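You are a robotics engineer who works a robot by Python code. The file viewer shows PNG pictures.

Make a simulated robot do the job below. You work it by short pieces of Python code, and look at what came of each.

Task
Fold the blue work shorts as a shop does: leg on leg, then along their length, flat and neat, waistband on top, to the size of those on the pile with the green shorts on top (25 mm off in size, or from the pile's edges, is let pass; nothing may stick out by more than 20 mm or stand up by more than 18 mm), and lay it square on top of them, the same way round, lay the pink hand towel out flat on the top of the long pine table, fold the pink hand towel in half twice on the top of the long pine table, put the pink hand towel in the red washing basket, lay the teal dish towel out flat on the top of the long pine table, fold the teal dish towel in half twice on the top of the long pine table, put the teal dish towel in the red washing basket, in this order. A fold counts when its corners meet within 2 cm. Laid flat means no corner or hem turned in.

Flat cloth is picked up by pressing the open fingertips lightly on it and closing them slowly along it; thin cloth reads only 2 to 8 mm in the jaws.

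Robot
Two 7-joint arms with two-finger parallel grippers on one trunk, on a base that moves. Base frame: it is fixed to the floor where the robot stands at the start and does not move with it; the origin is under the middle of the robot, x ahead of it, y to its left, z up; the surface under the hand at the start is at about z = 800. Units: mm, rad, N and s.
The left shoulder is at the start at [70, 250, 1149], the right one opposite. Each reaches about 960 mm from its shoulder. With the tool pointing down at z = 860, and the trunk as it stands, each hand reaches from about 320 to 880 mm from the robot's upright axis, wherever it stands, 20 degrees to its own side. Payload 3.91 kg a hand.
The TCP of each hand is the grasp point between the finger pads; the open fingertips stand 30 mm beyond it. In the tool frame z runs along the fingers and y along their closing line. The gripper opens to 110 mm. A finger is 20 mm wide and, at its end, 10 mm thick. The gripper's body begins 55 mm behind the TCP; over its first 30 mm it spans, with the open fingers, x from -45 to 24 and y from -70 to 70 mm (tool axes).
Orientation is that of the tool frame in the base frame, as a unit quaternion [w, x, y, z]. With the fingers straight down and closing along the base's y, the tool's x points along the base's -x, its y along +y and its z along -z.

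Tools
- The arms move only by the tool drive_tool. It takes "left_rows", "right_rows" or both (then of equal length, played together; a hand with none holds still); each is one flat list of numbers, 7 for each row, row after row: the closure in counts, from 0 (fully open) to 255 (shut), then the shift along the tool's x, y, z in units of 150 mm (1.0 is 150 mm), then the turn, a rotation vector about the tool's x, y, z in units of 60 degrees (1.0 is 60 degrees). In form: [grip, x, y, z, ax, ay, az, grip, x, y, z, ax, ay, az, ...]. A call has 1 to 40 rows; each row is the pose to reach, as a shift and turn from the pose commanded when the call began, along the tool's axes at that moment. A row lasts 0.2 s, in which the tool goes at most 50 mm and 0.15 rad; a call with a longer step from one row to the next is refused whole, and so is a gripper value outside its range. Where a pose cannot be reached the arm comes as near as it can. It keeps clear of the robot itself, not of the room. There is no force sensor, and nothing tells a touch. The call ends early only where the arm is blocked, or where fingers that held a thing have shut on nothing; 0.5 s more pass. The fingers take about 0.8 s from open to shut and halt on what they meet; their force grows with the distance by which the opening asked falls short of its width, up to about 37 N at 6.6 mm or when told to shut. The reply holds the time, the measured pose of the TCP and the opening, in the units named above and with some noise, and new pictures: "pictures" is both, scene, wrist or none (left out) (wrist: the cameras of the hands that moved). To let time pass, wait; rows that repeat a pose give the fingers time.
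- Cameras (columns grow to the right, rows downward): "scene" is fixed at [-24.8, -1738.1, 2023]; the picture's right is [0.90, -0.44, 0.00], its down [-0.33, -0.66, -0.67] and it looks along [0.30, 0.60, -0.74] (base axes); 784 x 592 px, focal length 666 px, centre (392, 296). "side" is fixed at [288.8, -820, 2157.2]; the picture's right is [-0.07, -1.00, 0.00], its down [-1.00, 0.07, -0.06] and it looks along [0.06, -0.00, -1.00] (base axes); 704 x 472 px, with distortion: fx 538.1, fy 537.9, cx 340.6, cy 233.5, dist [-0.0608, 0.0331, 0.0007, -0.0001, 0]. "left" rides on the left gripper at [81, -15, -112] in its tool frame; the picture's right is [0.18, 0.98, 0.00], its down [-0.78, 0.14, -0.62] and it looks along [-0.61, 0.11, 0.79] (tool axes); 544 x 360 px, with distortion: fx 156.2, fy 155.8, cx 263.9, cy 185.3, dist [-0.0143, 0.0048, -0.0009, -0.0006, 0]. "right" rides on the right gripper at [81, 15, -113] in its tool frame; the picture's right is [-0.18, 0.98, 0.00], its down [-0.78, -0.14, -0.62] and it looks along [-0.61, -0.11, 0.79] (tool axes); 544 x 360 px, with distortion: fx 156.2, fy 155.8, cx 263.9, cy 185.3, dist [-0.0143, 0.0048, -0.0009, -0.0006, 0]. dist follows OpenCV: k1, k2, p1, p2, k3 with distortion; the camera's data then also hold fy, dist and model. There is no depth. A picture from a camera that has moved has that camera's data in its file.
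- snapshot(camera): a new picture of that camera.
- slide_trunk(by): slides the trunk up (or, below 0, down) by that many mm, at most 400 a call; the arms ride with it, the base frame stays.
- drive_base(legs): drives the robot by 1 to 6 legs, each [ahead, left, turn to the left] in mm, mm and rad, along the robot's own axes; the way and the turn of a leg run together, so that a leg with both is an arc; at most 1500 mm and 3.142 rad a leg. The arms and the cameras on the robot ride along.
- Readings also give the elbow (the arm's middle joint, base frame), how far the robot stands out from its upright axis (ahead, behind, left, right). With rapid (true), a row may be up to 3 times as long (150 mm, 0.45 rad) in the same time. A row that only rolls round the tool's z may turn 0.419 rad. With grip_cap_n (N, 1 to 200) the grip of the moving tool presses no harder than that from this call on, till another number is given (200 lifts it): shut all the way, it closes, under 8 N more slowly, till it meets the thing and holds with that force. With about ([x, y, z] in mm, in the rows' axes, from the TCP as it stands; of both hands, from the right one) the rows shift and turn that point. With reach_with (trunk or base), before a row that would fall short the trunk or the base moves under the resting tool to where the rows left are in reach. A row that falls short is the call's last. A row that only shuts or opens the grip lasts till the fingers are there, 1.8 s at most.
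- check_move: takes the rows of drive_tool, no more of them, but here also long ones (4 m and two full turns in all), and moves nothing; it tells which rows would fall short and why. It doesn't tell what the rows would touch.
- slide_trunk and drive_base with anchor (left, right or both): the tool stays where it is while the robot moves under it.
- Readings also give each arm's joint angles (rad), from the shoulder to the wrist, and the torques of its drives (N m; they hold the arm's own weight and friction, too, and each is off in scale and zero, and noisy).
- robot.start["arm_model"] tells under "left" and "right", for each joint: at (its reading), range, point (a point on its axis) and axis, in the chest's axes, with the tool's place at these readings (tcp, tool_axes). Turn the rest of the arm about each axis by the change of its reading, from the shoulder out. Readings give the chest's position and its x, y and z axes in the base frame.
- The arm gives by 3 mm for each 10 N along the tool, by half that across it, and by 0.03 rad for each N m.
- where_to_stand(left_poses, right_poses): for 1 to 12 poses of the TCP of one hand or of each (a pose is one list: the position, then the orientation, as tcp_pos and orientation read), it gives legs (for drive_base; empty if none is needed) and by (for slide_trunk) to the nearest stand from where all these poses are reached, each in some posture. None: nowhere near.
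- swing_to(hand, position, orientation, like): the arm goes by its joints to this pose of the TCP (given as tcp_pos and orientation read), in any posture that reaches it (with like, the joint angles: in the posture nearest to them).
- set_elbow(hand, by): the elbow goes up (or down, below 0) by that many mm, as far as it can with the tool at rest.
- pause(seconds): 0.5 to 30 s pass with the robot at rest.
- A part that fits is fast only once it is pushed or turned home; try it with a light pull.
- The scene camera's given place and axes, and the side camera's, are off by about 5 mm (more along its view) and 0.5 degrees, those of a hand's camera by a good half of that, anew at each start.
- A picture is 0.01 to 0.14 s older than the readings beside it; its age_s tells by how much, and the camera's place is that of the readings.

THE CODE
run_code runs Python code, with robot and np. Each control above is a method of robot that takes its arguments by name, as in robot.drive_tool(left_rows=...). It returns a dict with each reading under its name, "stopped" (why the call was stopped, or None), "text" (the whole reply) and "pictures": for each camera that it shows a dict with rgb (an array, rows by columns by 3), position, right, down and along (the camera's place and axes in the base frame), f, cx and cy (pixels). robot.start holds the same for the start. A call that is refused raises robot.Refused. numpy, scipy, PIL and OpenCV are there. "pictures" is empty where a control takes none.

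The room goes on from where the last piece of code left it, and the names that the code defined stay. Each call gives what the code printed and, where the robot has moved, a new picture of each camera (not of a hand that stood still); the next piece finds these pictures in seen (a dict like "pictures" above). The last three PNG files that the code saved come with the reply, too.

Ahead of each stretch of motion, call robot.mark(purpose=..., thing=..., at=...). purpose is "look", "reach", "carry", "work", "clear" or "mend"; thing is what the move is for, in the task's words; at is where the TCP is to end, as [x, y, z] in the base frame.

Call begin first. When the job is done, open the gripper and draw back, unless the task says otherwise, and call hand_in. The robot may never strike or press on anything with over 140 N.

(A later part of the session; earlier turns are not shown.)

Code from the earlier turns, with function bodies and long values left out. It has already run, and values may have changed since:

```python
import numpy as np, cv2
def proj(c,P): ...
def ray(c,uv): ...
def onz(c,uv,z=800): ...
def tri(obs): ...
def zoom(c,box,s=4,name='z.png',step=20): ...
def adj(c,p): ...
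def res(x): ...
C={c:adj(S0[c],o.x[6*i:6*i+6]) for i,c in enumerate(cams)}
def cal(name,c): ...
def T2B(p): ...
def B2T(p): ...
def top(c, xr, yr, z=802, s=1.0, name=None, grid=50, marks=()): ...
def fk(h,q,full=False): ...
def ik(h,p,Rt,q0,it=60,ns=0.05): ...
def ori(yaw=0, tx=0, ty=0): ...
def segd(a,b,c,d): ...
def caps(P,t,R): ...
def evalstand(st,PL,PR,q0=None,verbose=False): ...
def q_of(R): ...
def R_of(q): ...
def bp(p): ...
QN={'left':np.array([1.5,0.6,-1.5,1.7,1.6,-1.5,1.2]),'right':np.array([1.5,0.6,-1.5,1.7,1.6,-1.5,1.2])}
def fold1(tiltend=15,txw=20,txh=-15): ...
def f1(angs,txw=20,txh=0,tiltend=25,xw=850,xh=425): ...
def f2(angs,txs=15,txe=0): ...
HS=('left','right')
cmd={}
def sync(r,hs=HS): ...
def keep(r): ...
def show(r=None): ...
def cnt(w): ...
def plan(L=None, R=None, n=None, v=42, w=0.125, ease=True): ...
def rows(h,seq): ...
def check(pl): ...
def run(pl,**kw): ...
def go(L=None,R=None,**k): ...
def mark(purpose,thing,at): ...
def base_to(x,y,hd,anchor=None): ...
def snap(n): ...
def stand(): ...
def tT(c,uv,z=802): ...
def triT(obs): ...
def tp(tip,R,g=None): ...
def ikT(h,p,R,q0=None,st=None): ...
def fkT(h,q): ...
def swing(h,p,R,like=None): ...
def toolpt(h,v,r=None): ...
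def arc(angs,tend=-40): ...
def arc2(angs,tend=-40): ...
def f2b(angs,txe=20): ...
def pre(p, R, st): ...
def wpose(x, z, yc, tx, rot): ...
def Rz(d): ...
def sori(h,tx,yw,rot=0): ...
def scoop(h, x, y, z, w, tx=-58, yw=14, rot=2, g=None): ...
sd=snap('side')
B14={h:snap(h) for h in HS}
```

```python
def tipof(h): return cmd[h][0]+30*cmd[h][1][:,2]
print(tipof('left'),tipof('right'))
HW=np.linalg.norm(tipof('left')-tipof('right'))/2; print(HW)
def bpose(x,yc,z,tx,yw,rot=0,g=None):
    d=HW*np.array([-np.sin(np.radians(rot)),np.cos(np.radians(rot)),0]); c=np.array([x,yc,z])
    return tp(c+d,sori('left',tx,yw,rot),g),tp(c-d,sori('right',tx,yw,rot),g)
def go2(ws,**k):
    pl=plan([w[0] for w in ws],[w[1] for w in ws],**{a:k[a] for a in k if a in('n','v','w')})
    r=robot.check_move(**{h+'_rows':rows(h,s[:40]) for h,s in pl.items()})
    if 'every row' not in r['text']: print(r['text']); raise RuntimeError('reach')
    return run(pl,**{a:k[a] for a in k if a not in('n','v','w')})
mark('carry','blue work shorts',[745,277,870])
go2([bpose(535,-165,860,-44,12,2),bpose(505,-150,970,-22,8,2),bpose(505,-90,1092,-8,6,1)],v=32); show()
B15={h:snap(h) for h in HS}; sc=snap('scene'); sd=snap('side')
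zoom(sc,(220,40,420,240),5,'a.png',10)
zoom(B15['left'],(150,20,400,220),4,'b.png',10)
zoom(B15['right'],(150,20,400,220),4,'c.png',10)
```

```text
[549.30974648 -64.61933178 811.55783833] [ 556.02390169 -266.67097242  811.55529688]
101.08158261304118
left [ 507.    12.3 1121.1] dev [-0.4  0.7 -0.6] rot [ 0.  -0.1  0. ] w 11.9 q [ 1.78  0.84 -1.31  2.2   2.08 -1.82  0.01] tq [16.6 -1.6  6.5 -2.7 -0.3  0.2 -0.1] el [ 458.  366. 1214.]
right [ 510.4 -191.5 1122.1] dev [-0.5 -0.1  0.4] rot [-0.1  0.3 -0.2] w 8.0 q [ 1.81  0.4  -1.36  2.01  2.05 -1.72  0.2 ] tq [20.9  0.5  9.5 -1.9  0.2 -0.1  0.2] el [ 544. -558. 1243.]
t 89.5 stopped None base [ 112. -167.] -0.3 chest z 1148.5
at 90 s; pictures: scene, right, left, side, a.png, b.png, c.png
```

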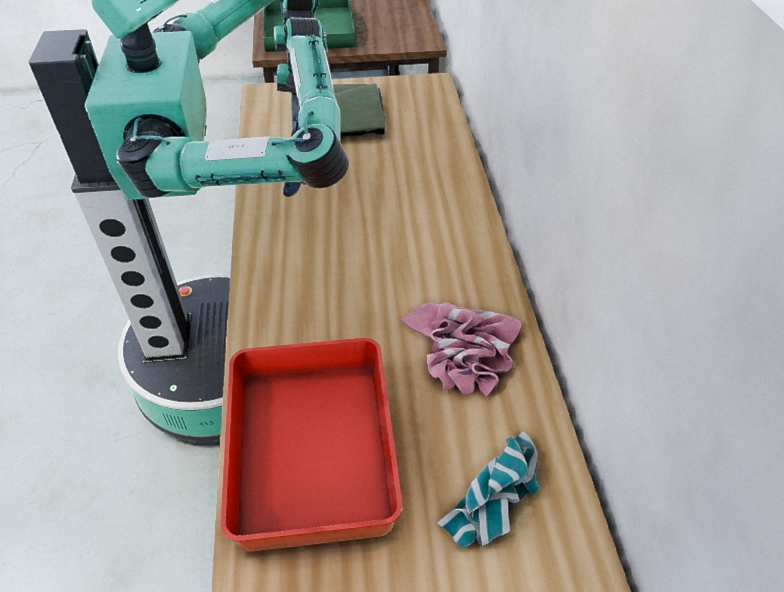

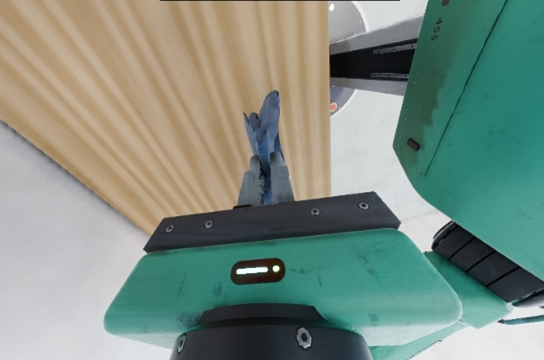

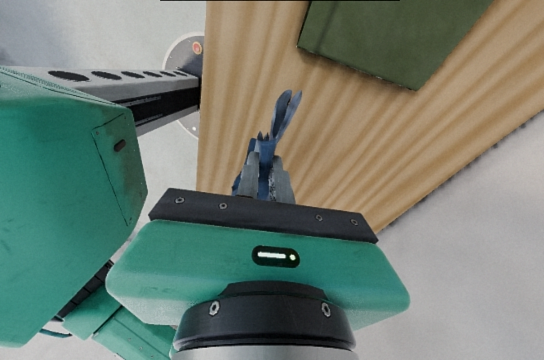

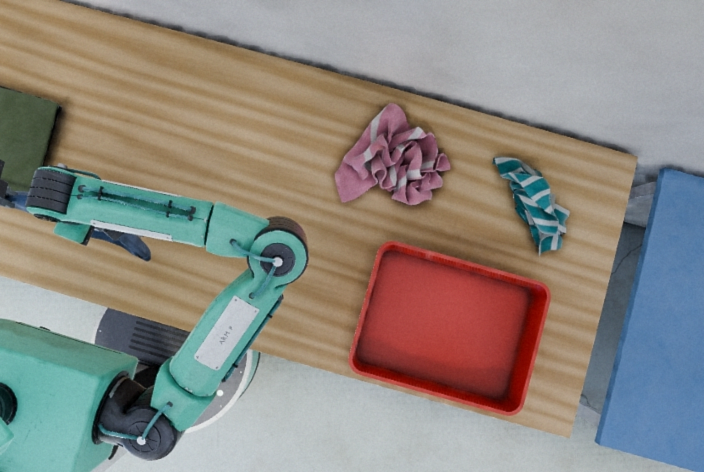

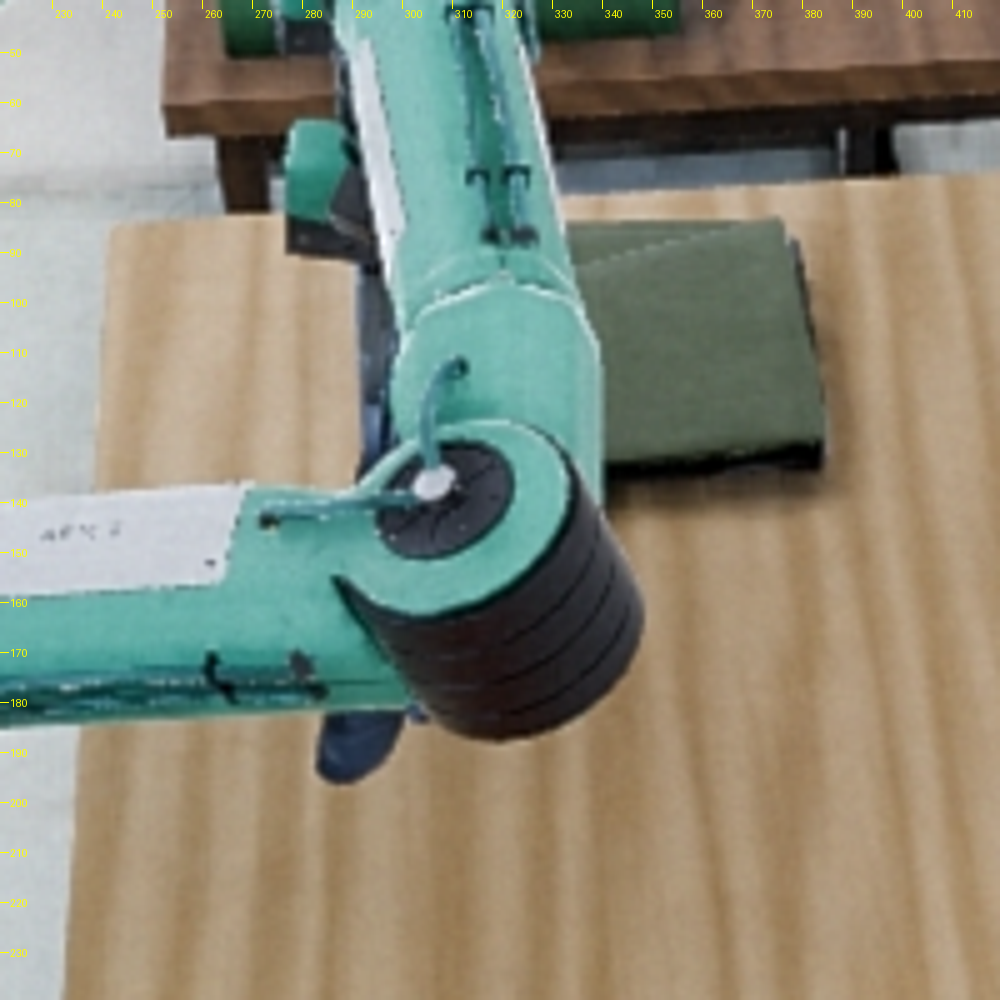

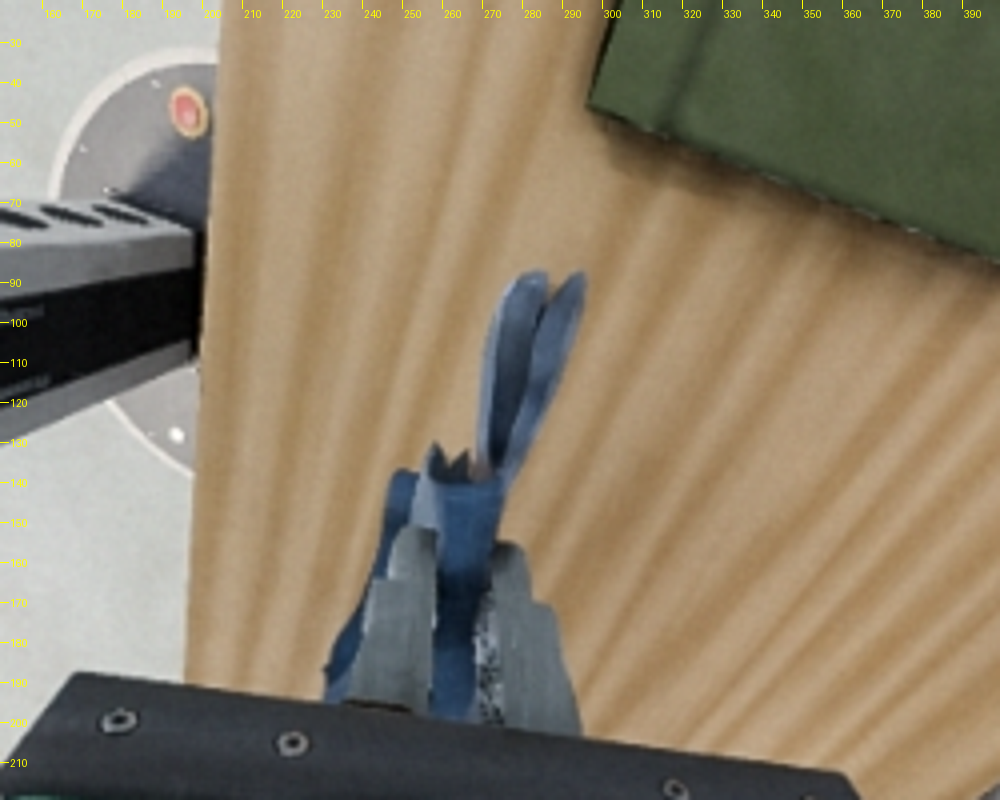

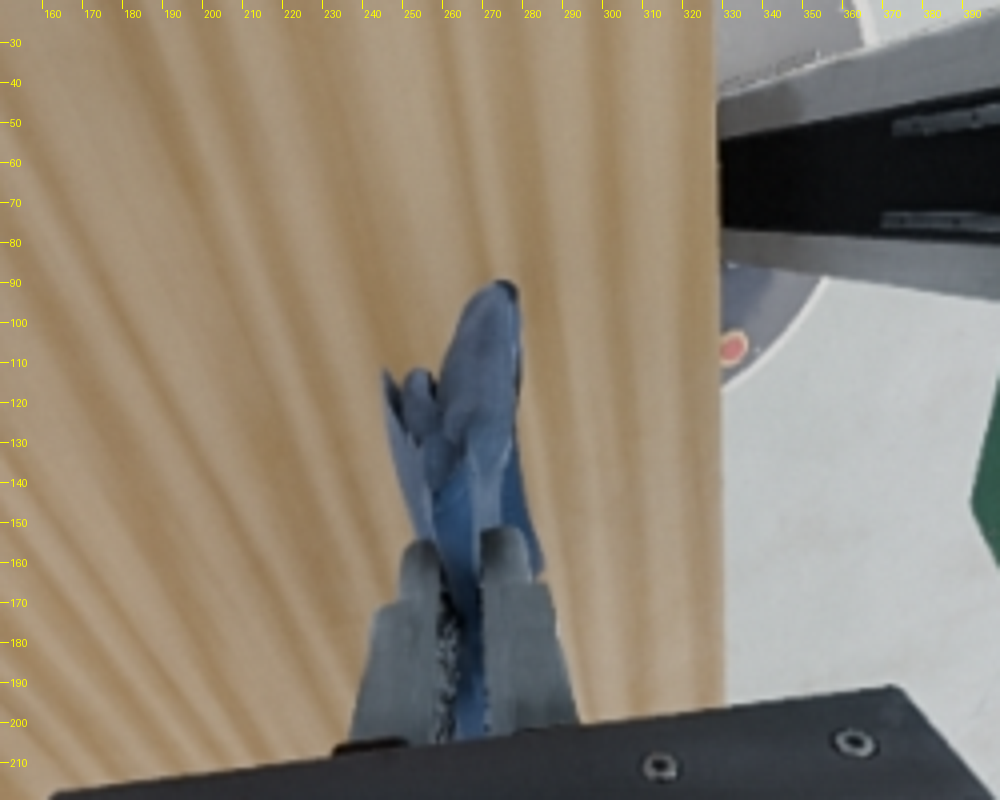

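```python
ws=[bpose(500,279,1070,-8,6),bpose(630,279,960,-24,9),bpose(748,279,848,-40,14)]
for st in[(112,170,4,1149),(112,170,7,1149),(125,160,7,1149)]: print(evalstand(st,[w[0] for w in ws],[w[1] for w in ws],QN))
base_to(118,165,5); show(); print(tipof('left'),tipof('right'))
B16={h:snap(h) for h in HS}; sc=snap('scene'); sd=snap('side')
zoom(sc,(220,0,420,160),5,'a.png',10)
top(B16['left'],(400,900),(50,550),z=824,s=1.6,name='b.png')
top(B16['right'],(400,900),(50,550),z=824,s=1.6,name='c.png')
```

```text
(0, 109, np.float64(0.08), 185)
(0, 109, np.float64(0.04), 184)
(0, 109, np.float64(0.07), 172)
left [ 493.2  383.5 1121.5] dev [0. 0. 0.] rot [0. 0. 0.] w 11.9 q [ 1.78  0.83 -1.31  2.19  2.08 -1.82  0.01] tq [16.6 -0.6  6.9 -2.5 -0.4  0.1 -0.1] el [ 412.  733. 1214.]
right [ 515.4  181.3 1122.1] dev [0. 0. 0.] rot [0. 0. 0.] w 8.0 q [ 1.81  0.4  -1.36  2.01  2.05 -1.72  0.2 ] tq [20.9 -0.1  9.3 -1.6 -0.  -0.   0. ] el [ 584. -179. 1243.]
t 94.3 stopped None base [115. 168.] 5.3 chest z 1148.6
[ 489.18873198  382.66214886 1091.78383679] [ 511.07593681  181.23590361 1092.41967756]
at 95 s; pictures: scene, right, left, side, a.png, b.png, c.png
```

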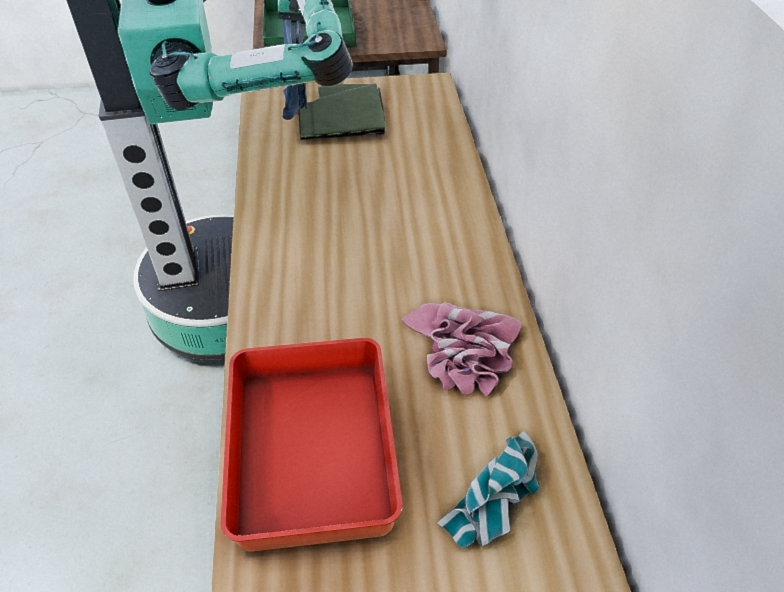

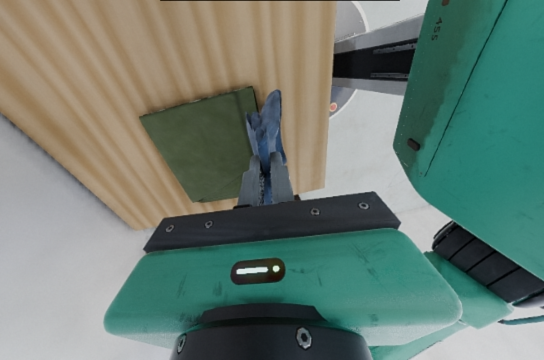

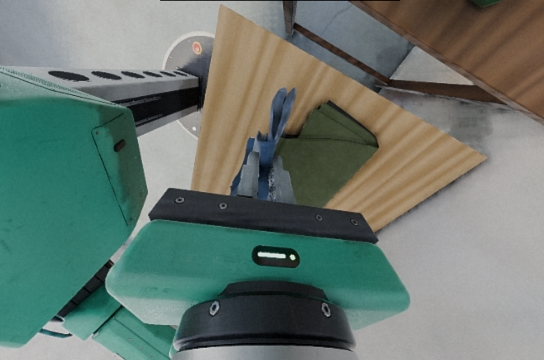

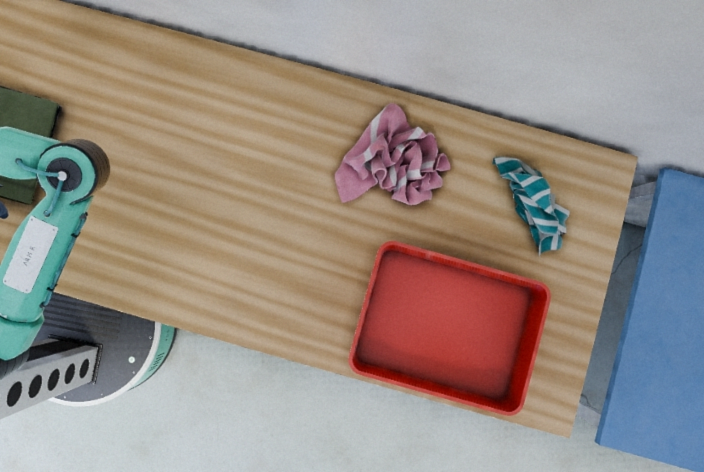

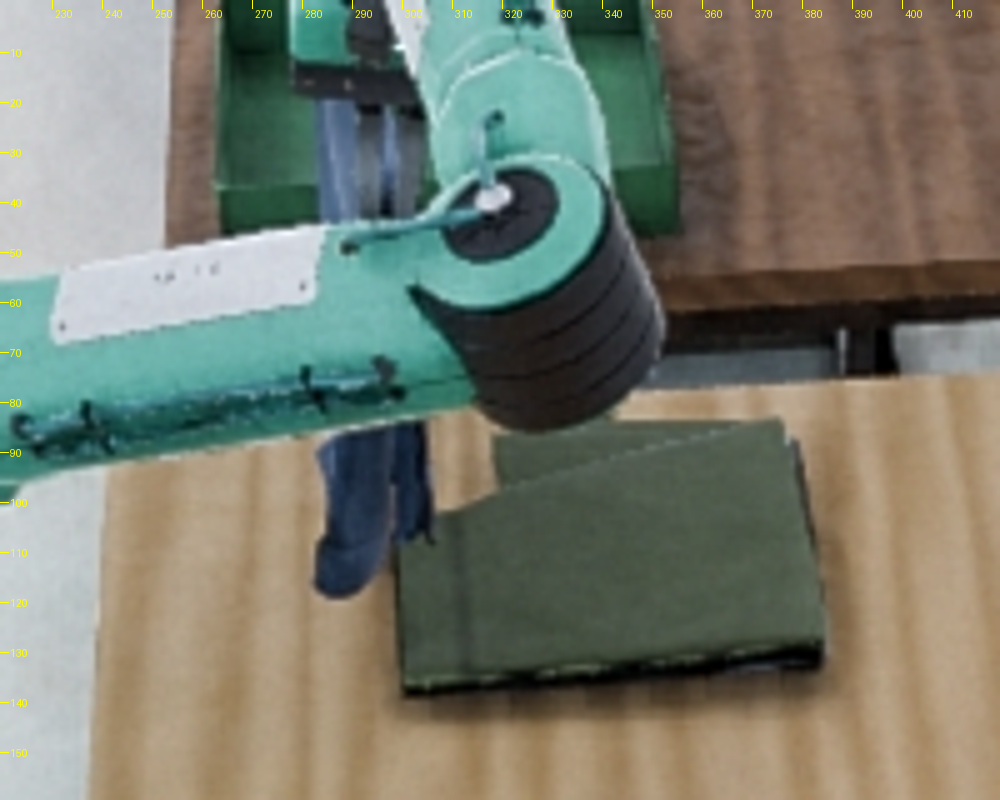

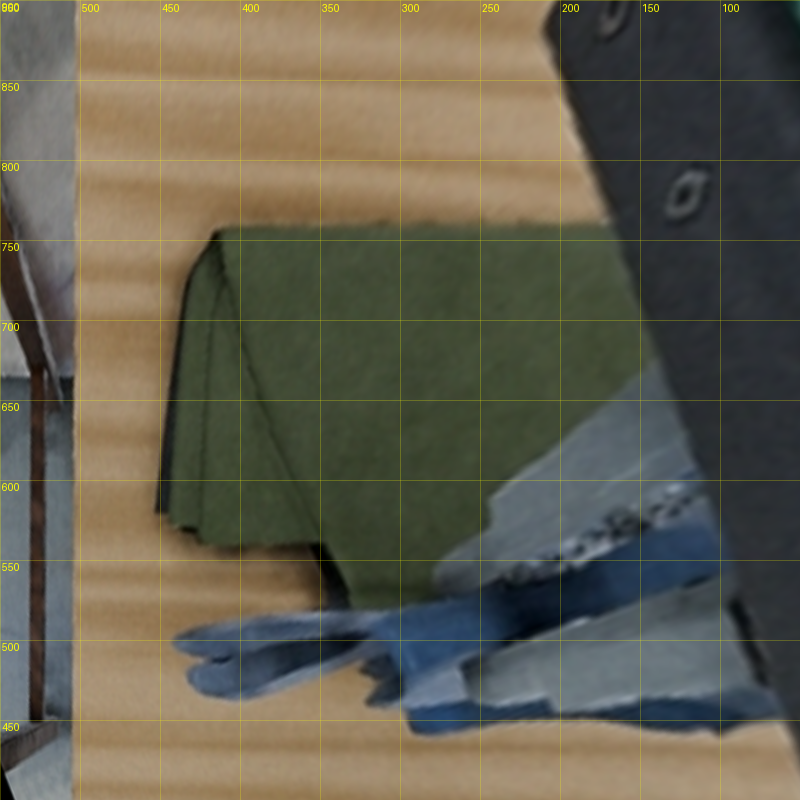

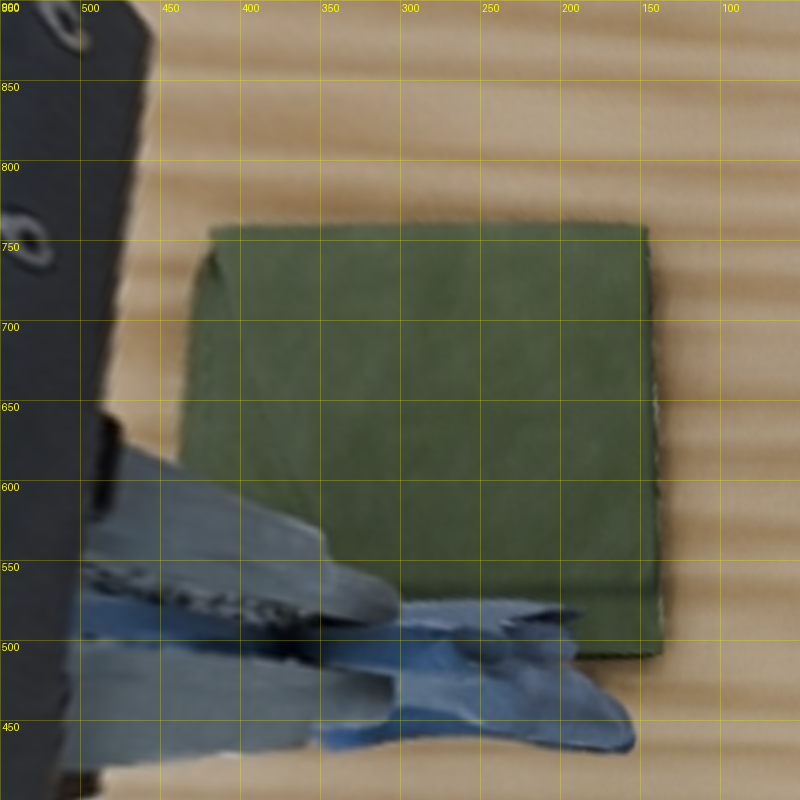

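```python
print(triT([(B16['right'],(276,90)),(sc,(285,118.5))]))
go2([bpose(522,284,1046,-10,6,0),bpose(560,284,998,-15,7),bpose(655,284,914,-28,10),bpose(733,284,846,-40,14)],v=24); show()
B17={h:snap(h) for h in HS}; sc=snap('scene'); sd=snap('side')
zoom(sc,(260,30,460,160),5,'a.png',10)
zoom(B17['left'],(150,0,400,220),4,'b.png',10)
zoom(B17['right'],(150,0,400,220),4,'c.png',10)
```

```text
(array([451.8, 146.8, 879.1]), [array([-1.5,  0.2]), array([-1. , -0.1])])
left [750.3 391.1 868.8] dev [-1.4  1.4 -0.2] rot [ 0.2  0.  -0. ] w 11.5 q [ 1.41  0.33 -1.62  0.89  1.98 -1.92 -0.81] tq [29.1  1.   5.5  0.7 -0.2 -0.  -0.1] el [ 531.  569. 1085.]
right [751.  179.1 869.8] dev [-0.7  0.9  0.8] rot [-0.  -0.4 -0.2] w 8.0 q [ 1.36  0.22 -1.52  0.95  2.01 -1.78 -0.48] tq [27.4  0.8  7.3  1.2 -0.2  0.   0.1] el [ 600. -107. 1067.]
t 99.5 stopped None base [115. 168.] 5.3 chest z 1148.6
at 99 s; pictures: scene, right, left, side, a.png, b.png, c.png
```

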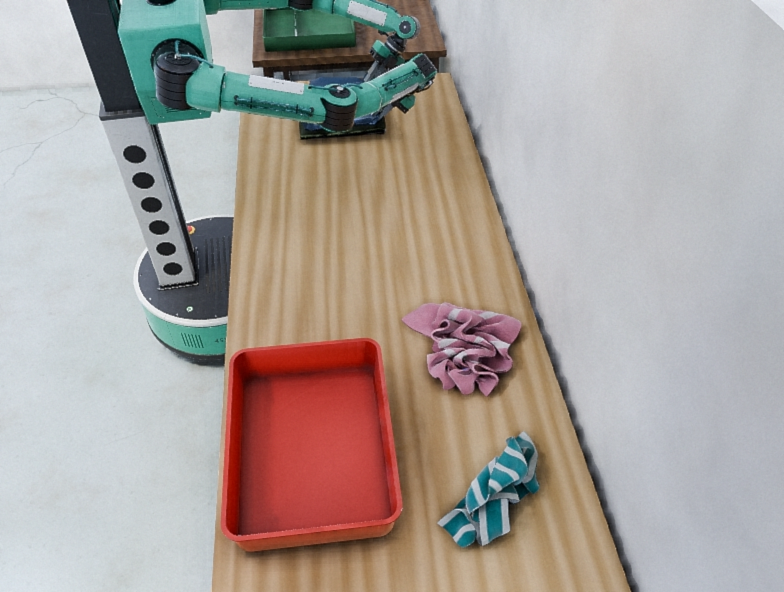

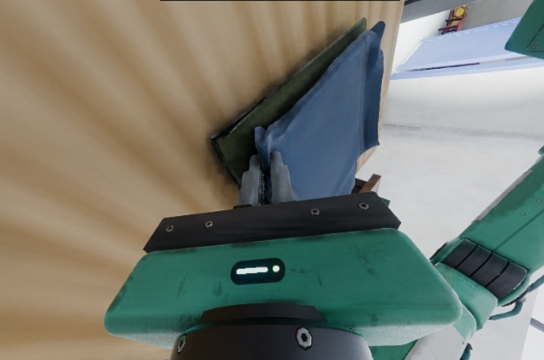

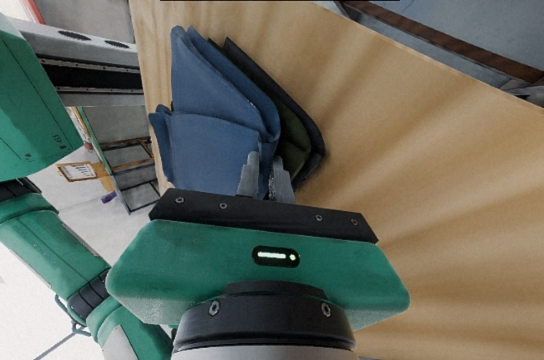

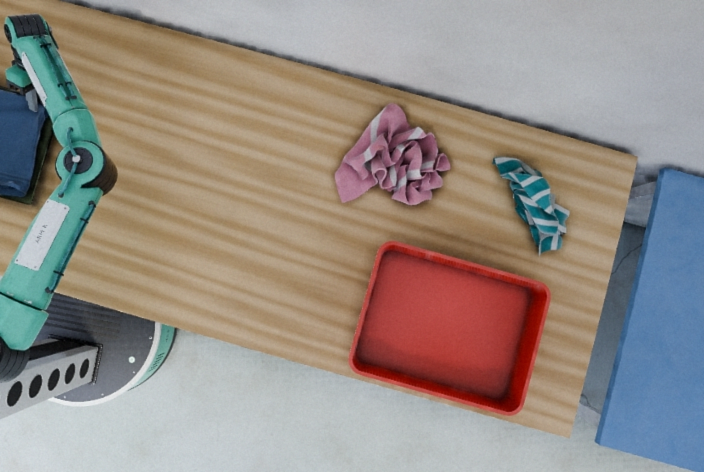

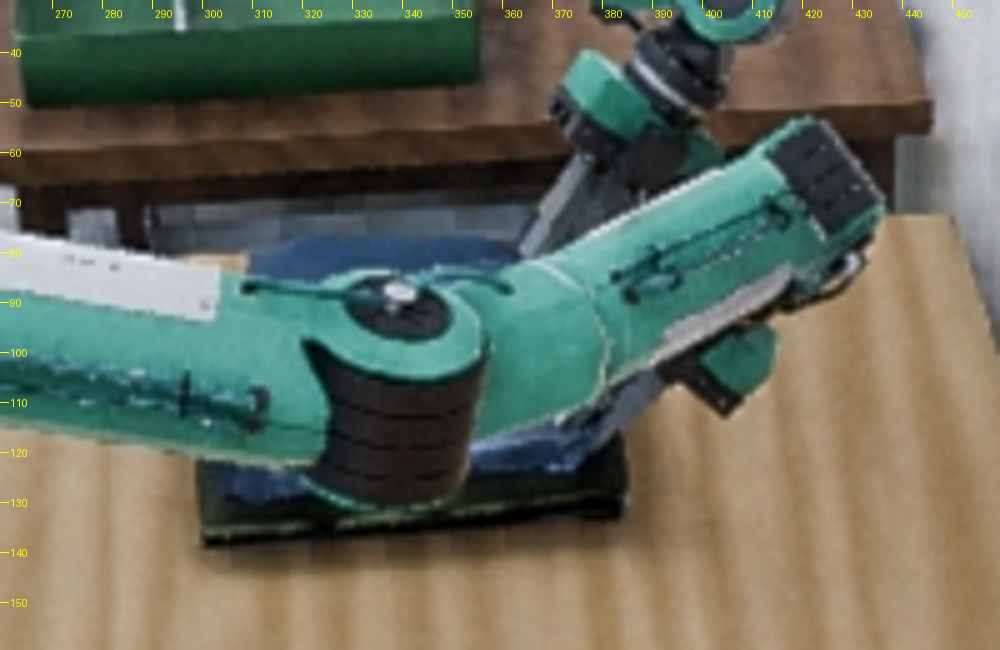

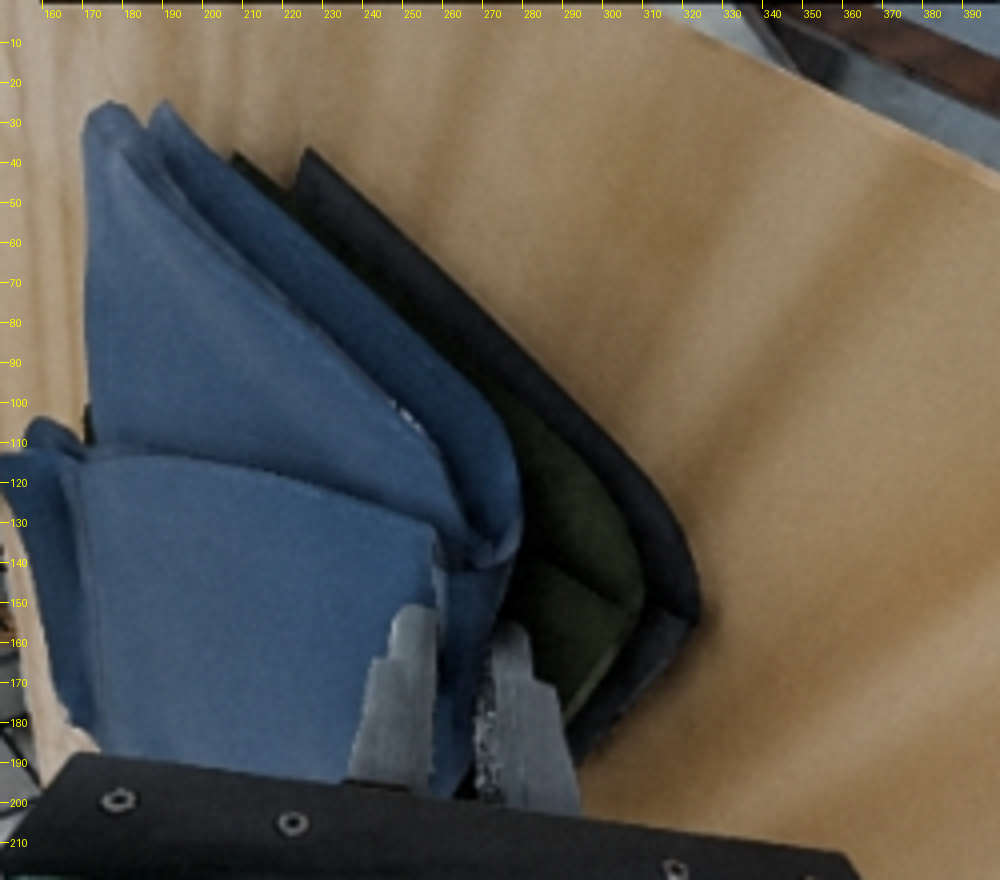

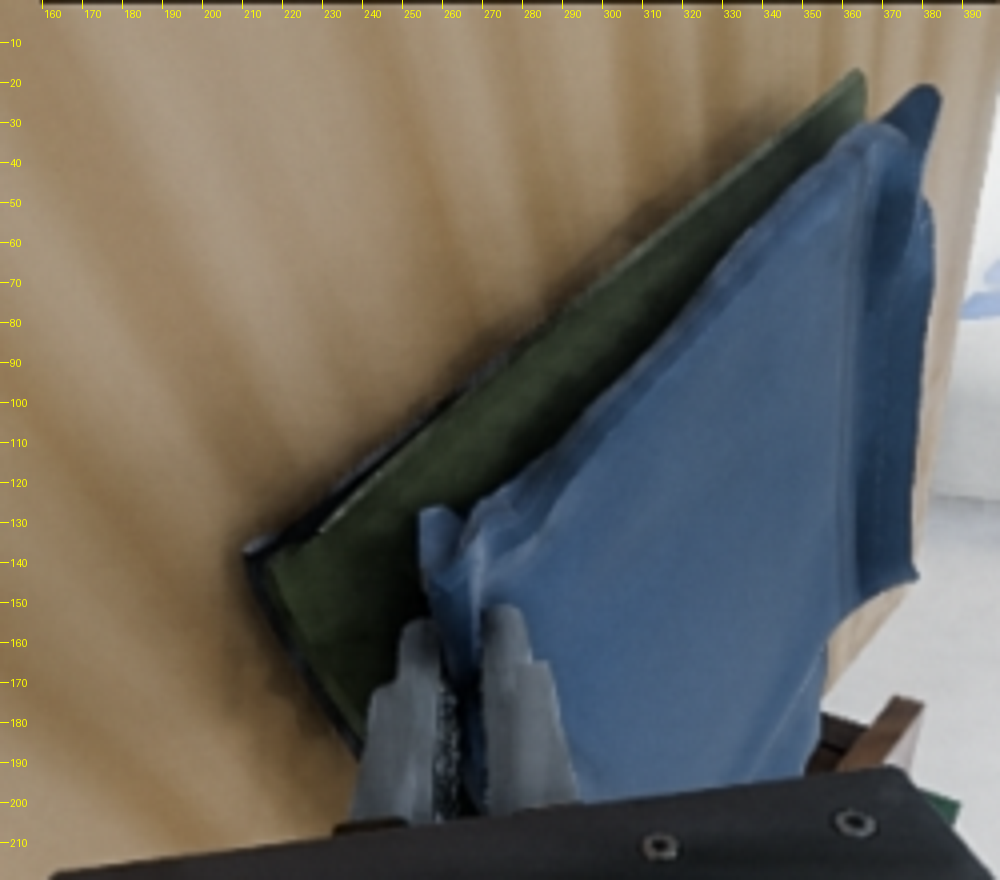

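```python
top(sd,(430,830),(50,330),z=830,s=2.5,name='a.png')
top(B17['right'],(430,830),(50,500),z=826,s=2,name='b.png')
top(B17['left'],(430,830),(100,550),z=824,s=2,name='c.png')
print('waist L top',triT([(B17['left'],(149,113)),(B17['right'],(378.5,143.5))]))
print('hem lower',triT([(B17['left'],(190.5,24.5)),(sc,(319,77))]))
print('green NR',triT([(B17['right'],(364,16.5)),(B16['right'],(251.5,86.5)),(B15['left'],(296,45.5))]))
print('green FR',triT([(B17['right'],(216,141)),(B16['right'],(139,117.5)),(C['left'],(228.8,175))]))
print('green FL',triT([(B17['left'],(309,149)),(B16['left'],(378.5,147))]))
```

```text
waist L top (array([511.7, 317.9, 870.1]), [array([-2.7, -0.2]), array([-2.3,  0. ])])
hem lower (array([571.5, 452. , 835.7]), [array([-1.2, -1.2]), array([0.2, 0.3])])
green NR (array([492.7, 134.9, 824.4]), [array([-0. , -0.1]), array([-0.3, -0.7]), array([ 0.1, -1.1])])
green FR (array([756.8, 144.8, 826.9]), [array([0.6, 1. ]), array([-0.7, -0.5]), array([ 0.3, -0.3])])
green FL (array([756.6, 415.5, 821.2]), [array([-1.3,  3.2]), array([ 0.4, -1.3])])
at 99 s; pictures: a.png, b.png, c.png
```

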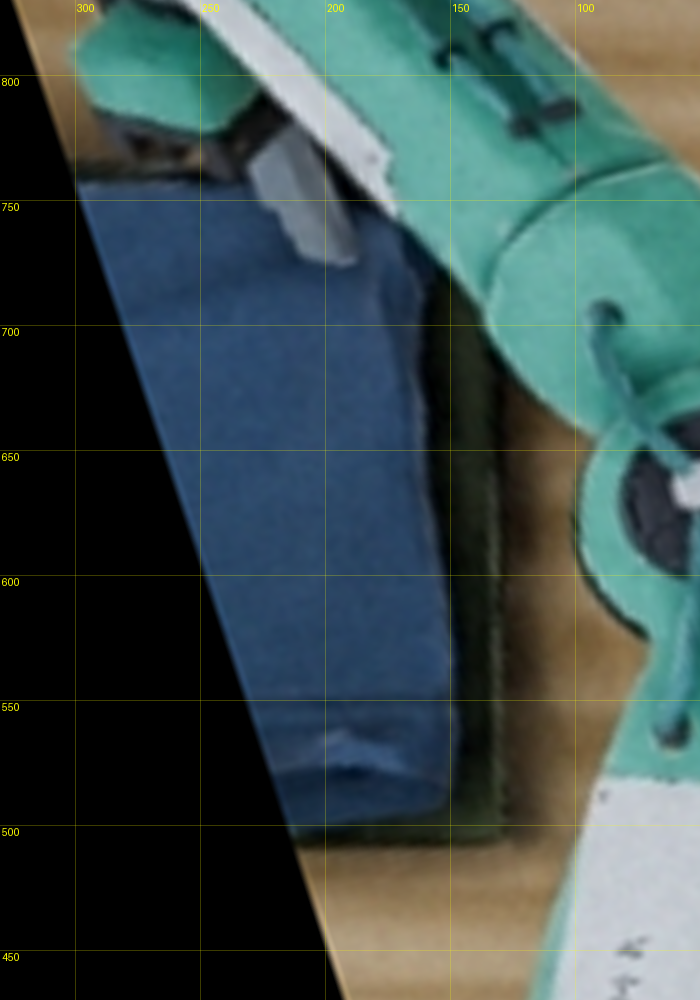

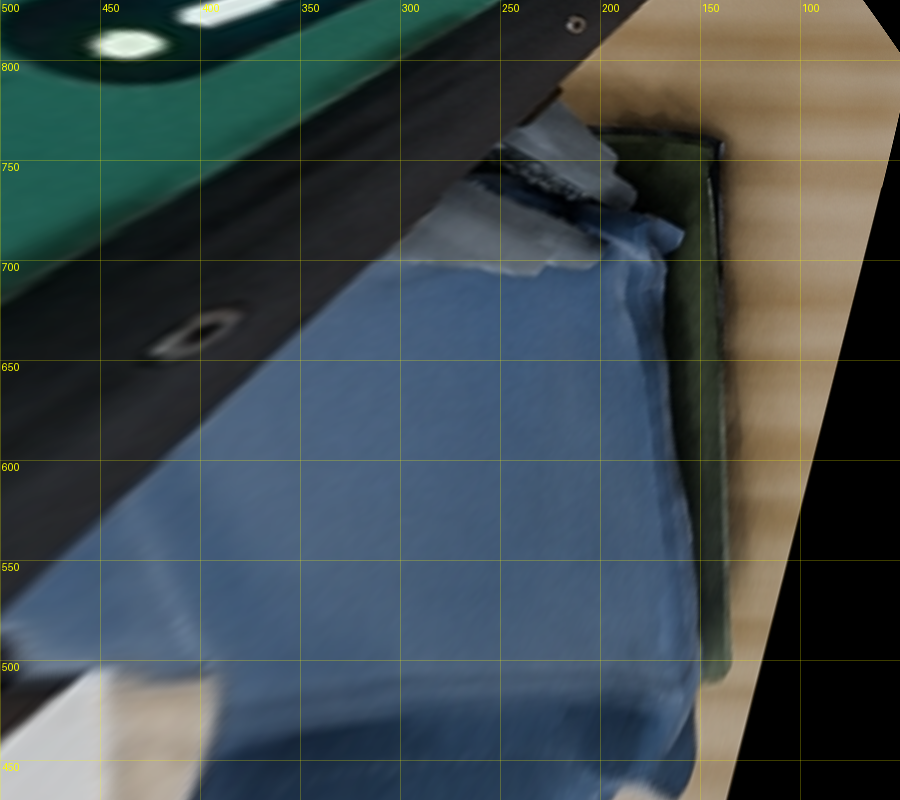

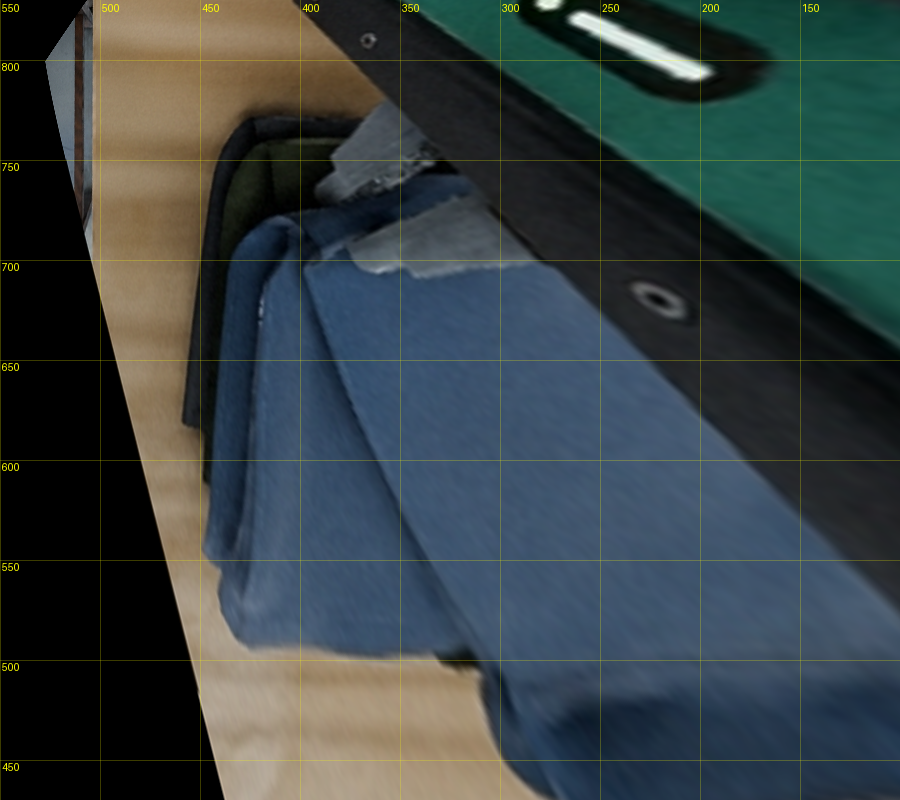

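```python
mark('clear','blue work shorts',[775,274,930])
go2([bpose(738,273,839,-42,14),bpose(737,273,847,-42,14,0,32),bpose(772,273,858,-40,14,0,36),bpose(765,273,900,-28,10,0,36),bpose(700,268,935,-10,5,0,36)],n=[3,3,3,3,4]); show()
B18={h:snap(h) for h in HS}; sc=snap('scene'); sd=snap('side')
zoom(sc,(260,30,460,160),5,'a.png',10)
zoom(B18['left'],(60,0,400,220),4,'b.png',10)
zoom(B18['right'],(160,0,500,220),4,'c.png',10)
```

```text
left [705.5 369.8 965.6] dev [0.3 0.3 1.1] rot [-0.1 -0.1 -0.1] w 36.8 q [ 1.6   0.57 -1.6   1.58  1.74 -1.65 -0.56] tq [25.3 -0.1  8.6  0.3 -0.3  0.2 -0. ] el [ 492.  653. 1160.]
right [706.3 167.2 964.2] dev [ 1.1  0.7 -0.3] rot [ 0.  -0.   0.1] w 33.9 q [ 1.59  0.41 -1.58  1.56  1.75 -1.61 -0.24] tq [24.5  0.3 10.   0.9  0.  -0.   0. ] el [ 596. -180. 1155.]
t 104.0 stopped None base [115. 168.] 5.3 chest z 1148.7
at 104 s; pictures: scene, right, left, side, a.png, b.png, c.png
```

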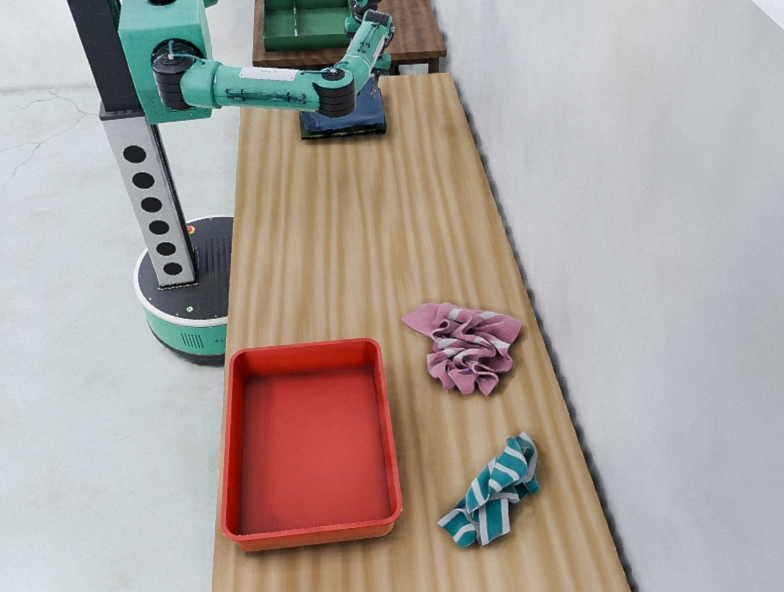

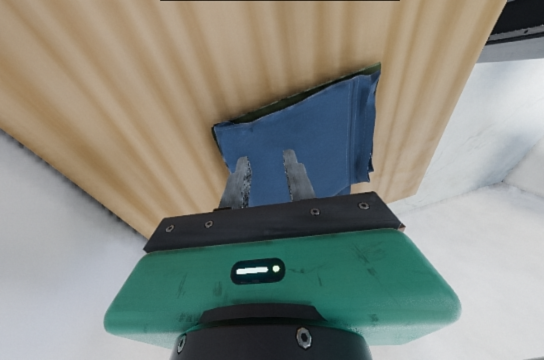

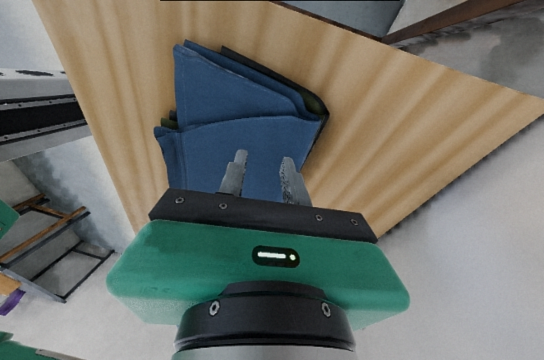

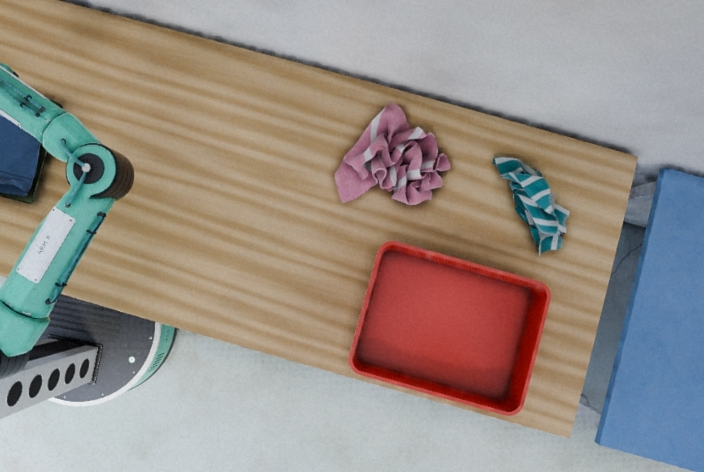

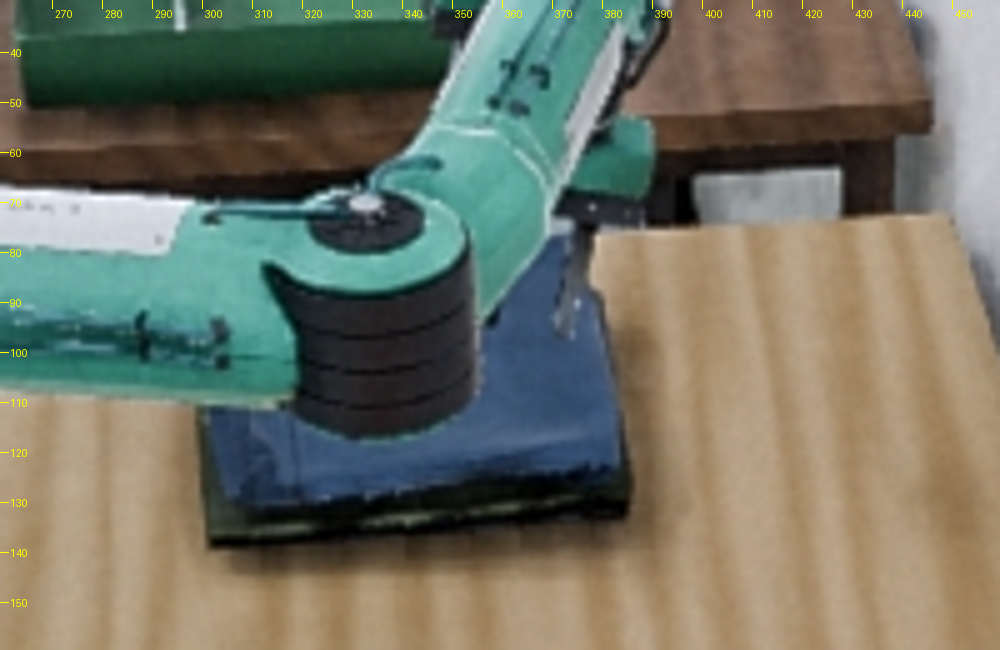

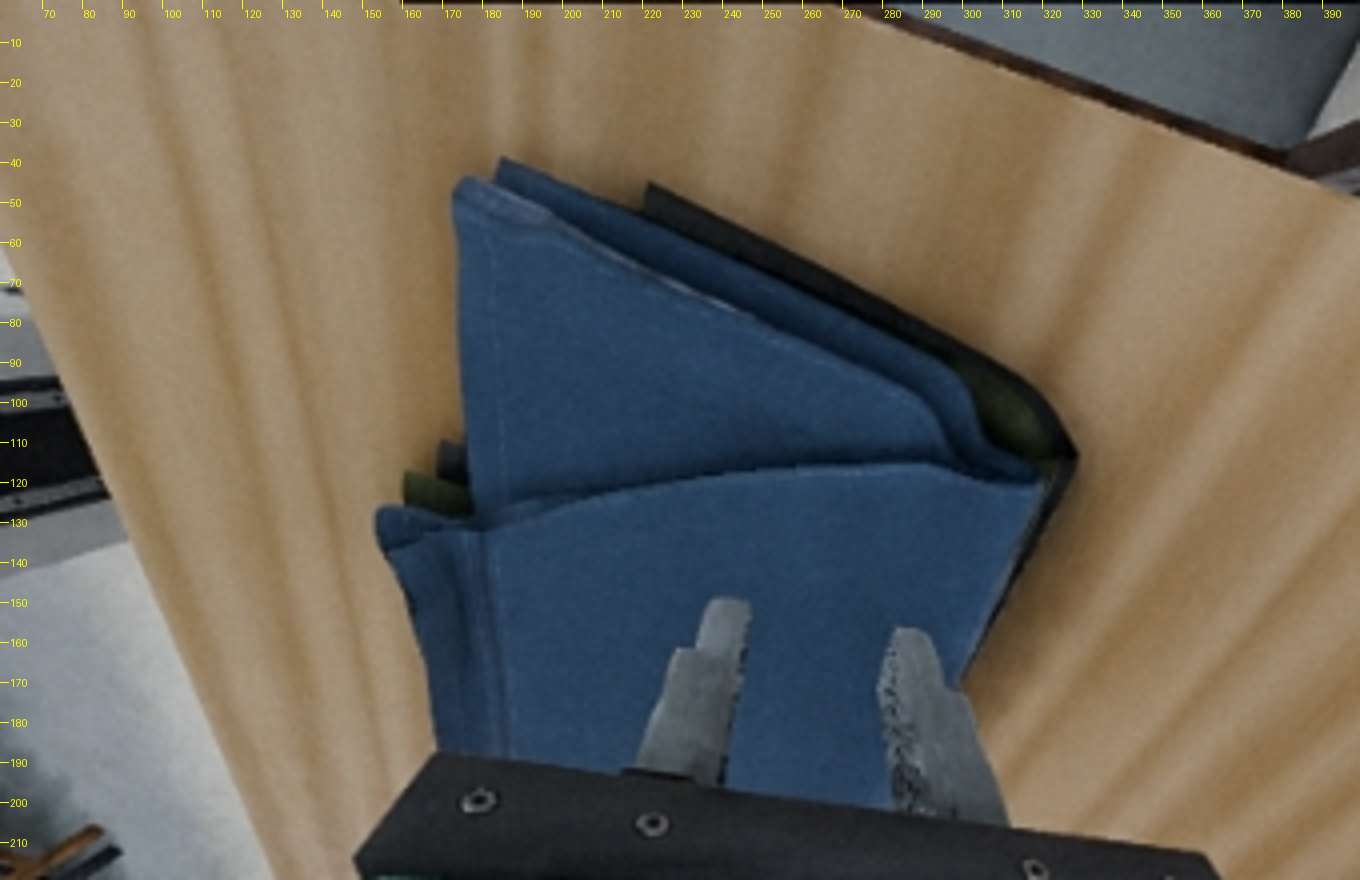

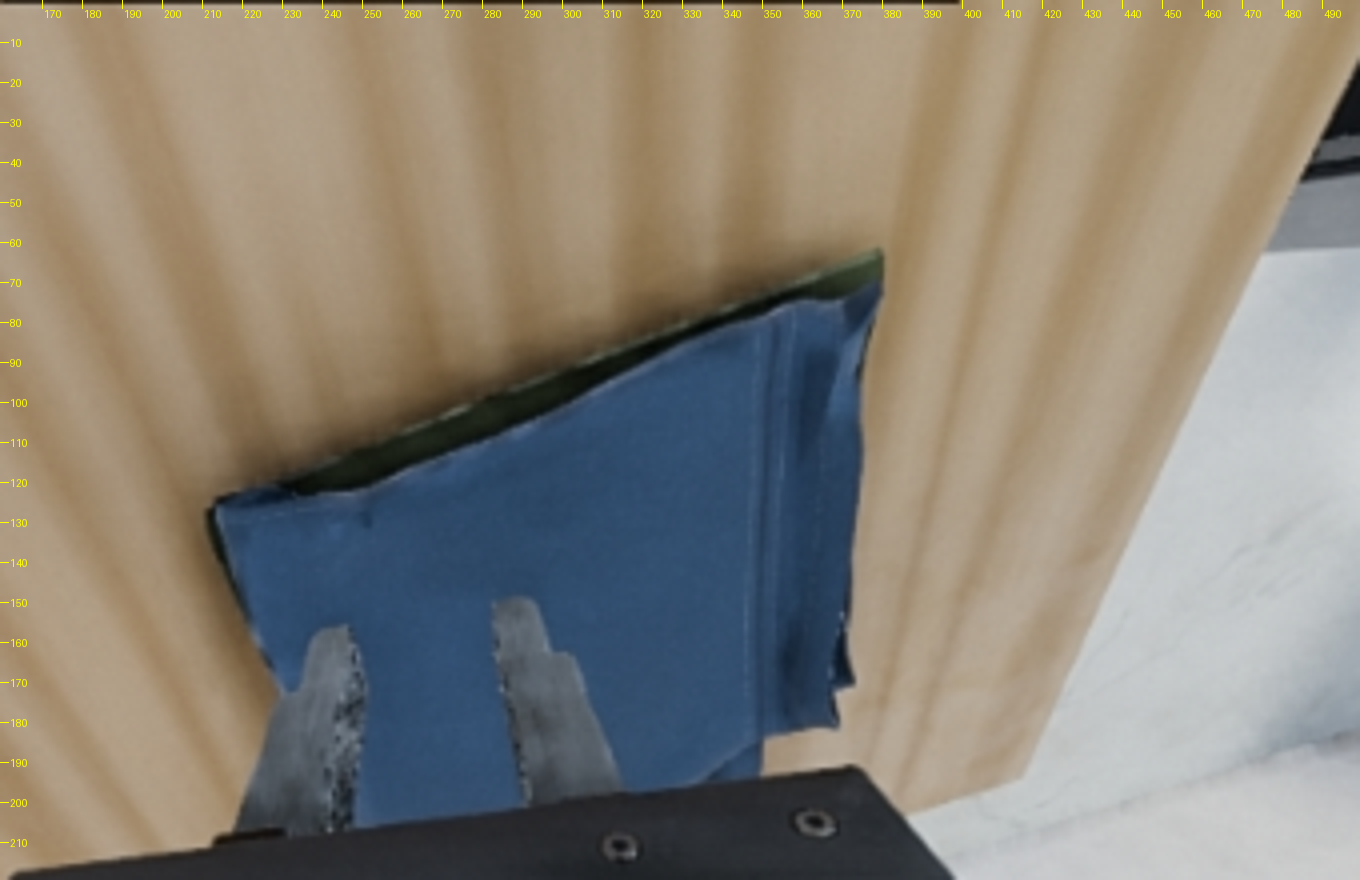

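```python
L_,R_=B18['left'],B18['right']
print('waist L top',triT([(L_,(155,137)),(R_,(368.5,180.5))]))
print('waist L low',triT([(L_,(155,126.5)),(R_,(372.5,170))]))
print('waistband seam L',triT([(L_,(179,132)),(R_,(350.5,184))]))
print('hem lower',triT([(L_,(185,39)),(B17['left'],(190.5,24.5))]))
print('hem upper',triT([(L_,(175,44)),(B17['left'],(176,25))]))
print('far R',triT([(R_,(214,125)),(sc,(382.5,123))]))
print('near R',triT([(R_,(379.5,70)),(sc,(305,129))]))
print('green NR',triT([(R_,(379,61.5)),(sc,(301,135))]))
top(sd,(430,830),(50,330),z=835,s=2.5,name='a.png')
top(R_,(430,830),(50,500),z=840,s=2,name='b.png')
top(L_,(430,830),(100,550),z=840,s=2,name='c.png')
```

```text
waist L top (array([518.9, 314.2, 867.5]), [array([-1.1, -0. ]), array([-0.9, -0.1])])
waist L low (array([494.3, 315.4, 840. ]), [array([-3.3, -0.1]), array([-2.8, -0.2])])
waistband seam L (array([545.8, 325.7, 849.6]), [array([-2.6, -0.2]), array([-2.1, -0.1])])
hem lower (array([548.7, 446.8, 820.5]), [array([-0.2, -1.1]), array([0.2, 1.2])])
hem upper (array([543.2, 440. , 834.7]), [array([-0.6, -2.4]), array([0.5, 2.6])])
far R (array([751.9, 137.1, 844.7]), [array([-1.1,  0.5]), array([-0.5,  0.1])])
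near R (array([511.3, 137.5, 843.5]), [array([-0.8, -0.2]), array([-0.3, -0.3])])
green NR (array([498. , 131. , 825.9]), [array([0.2, 0. ]), array([0.1, 0.1])])
at 104 s; pictures: a.png, b.png, c.png
```

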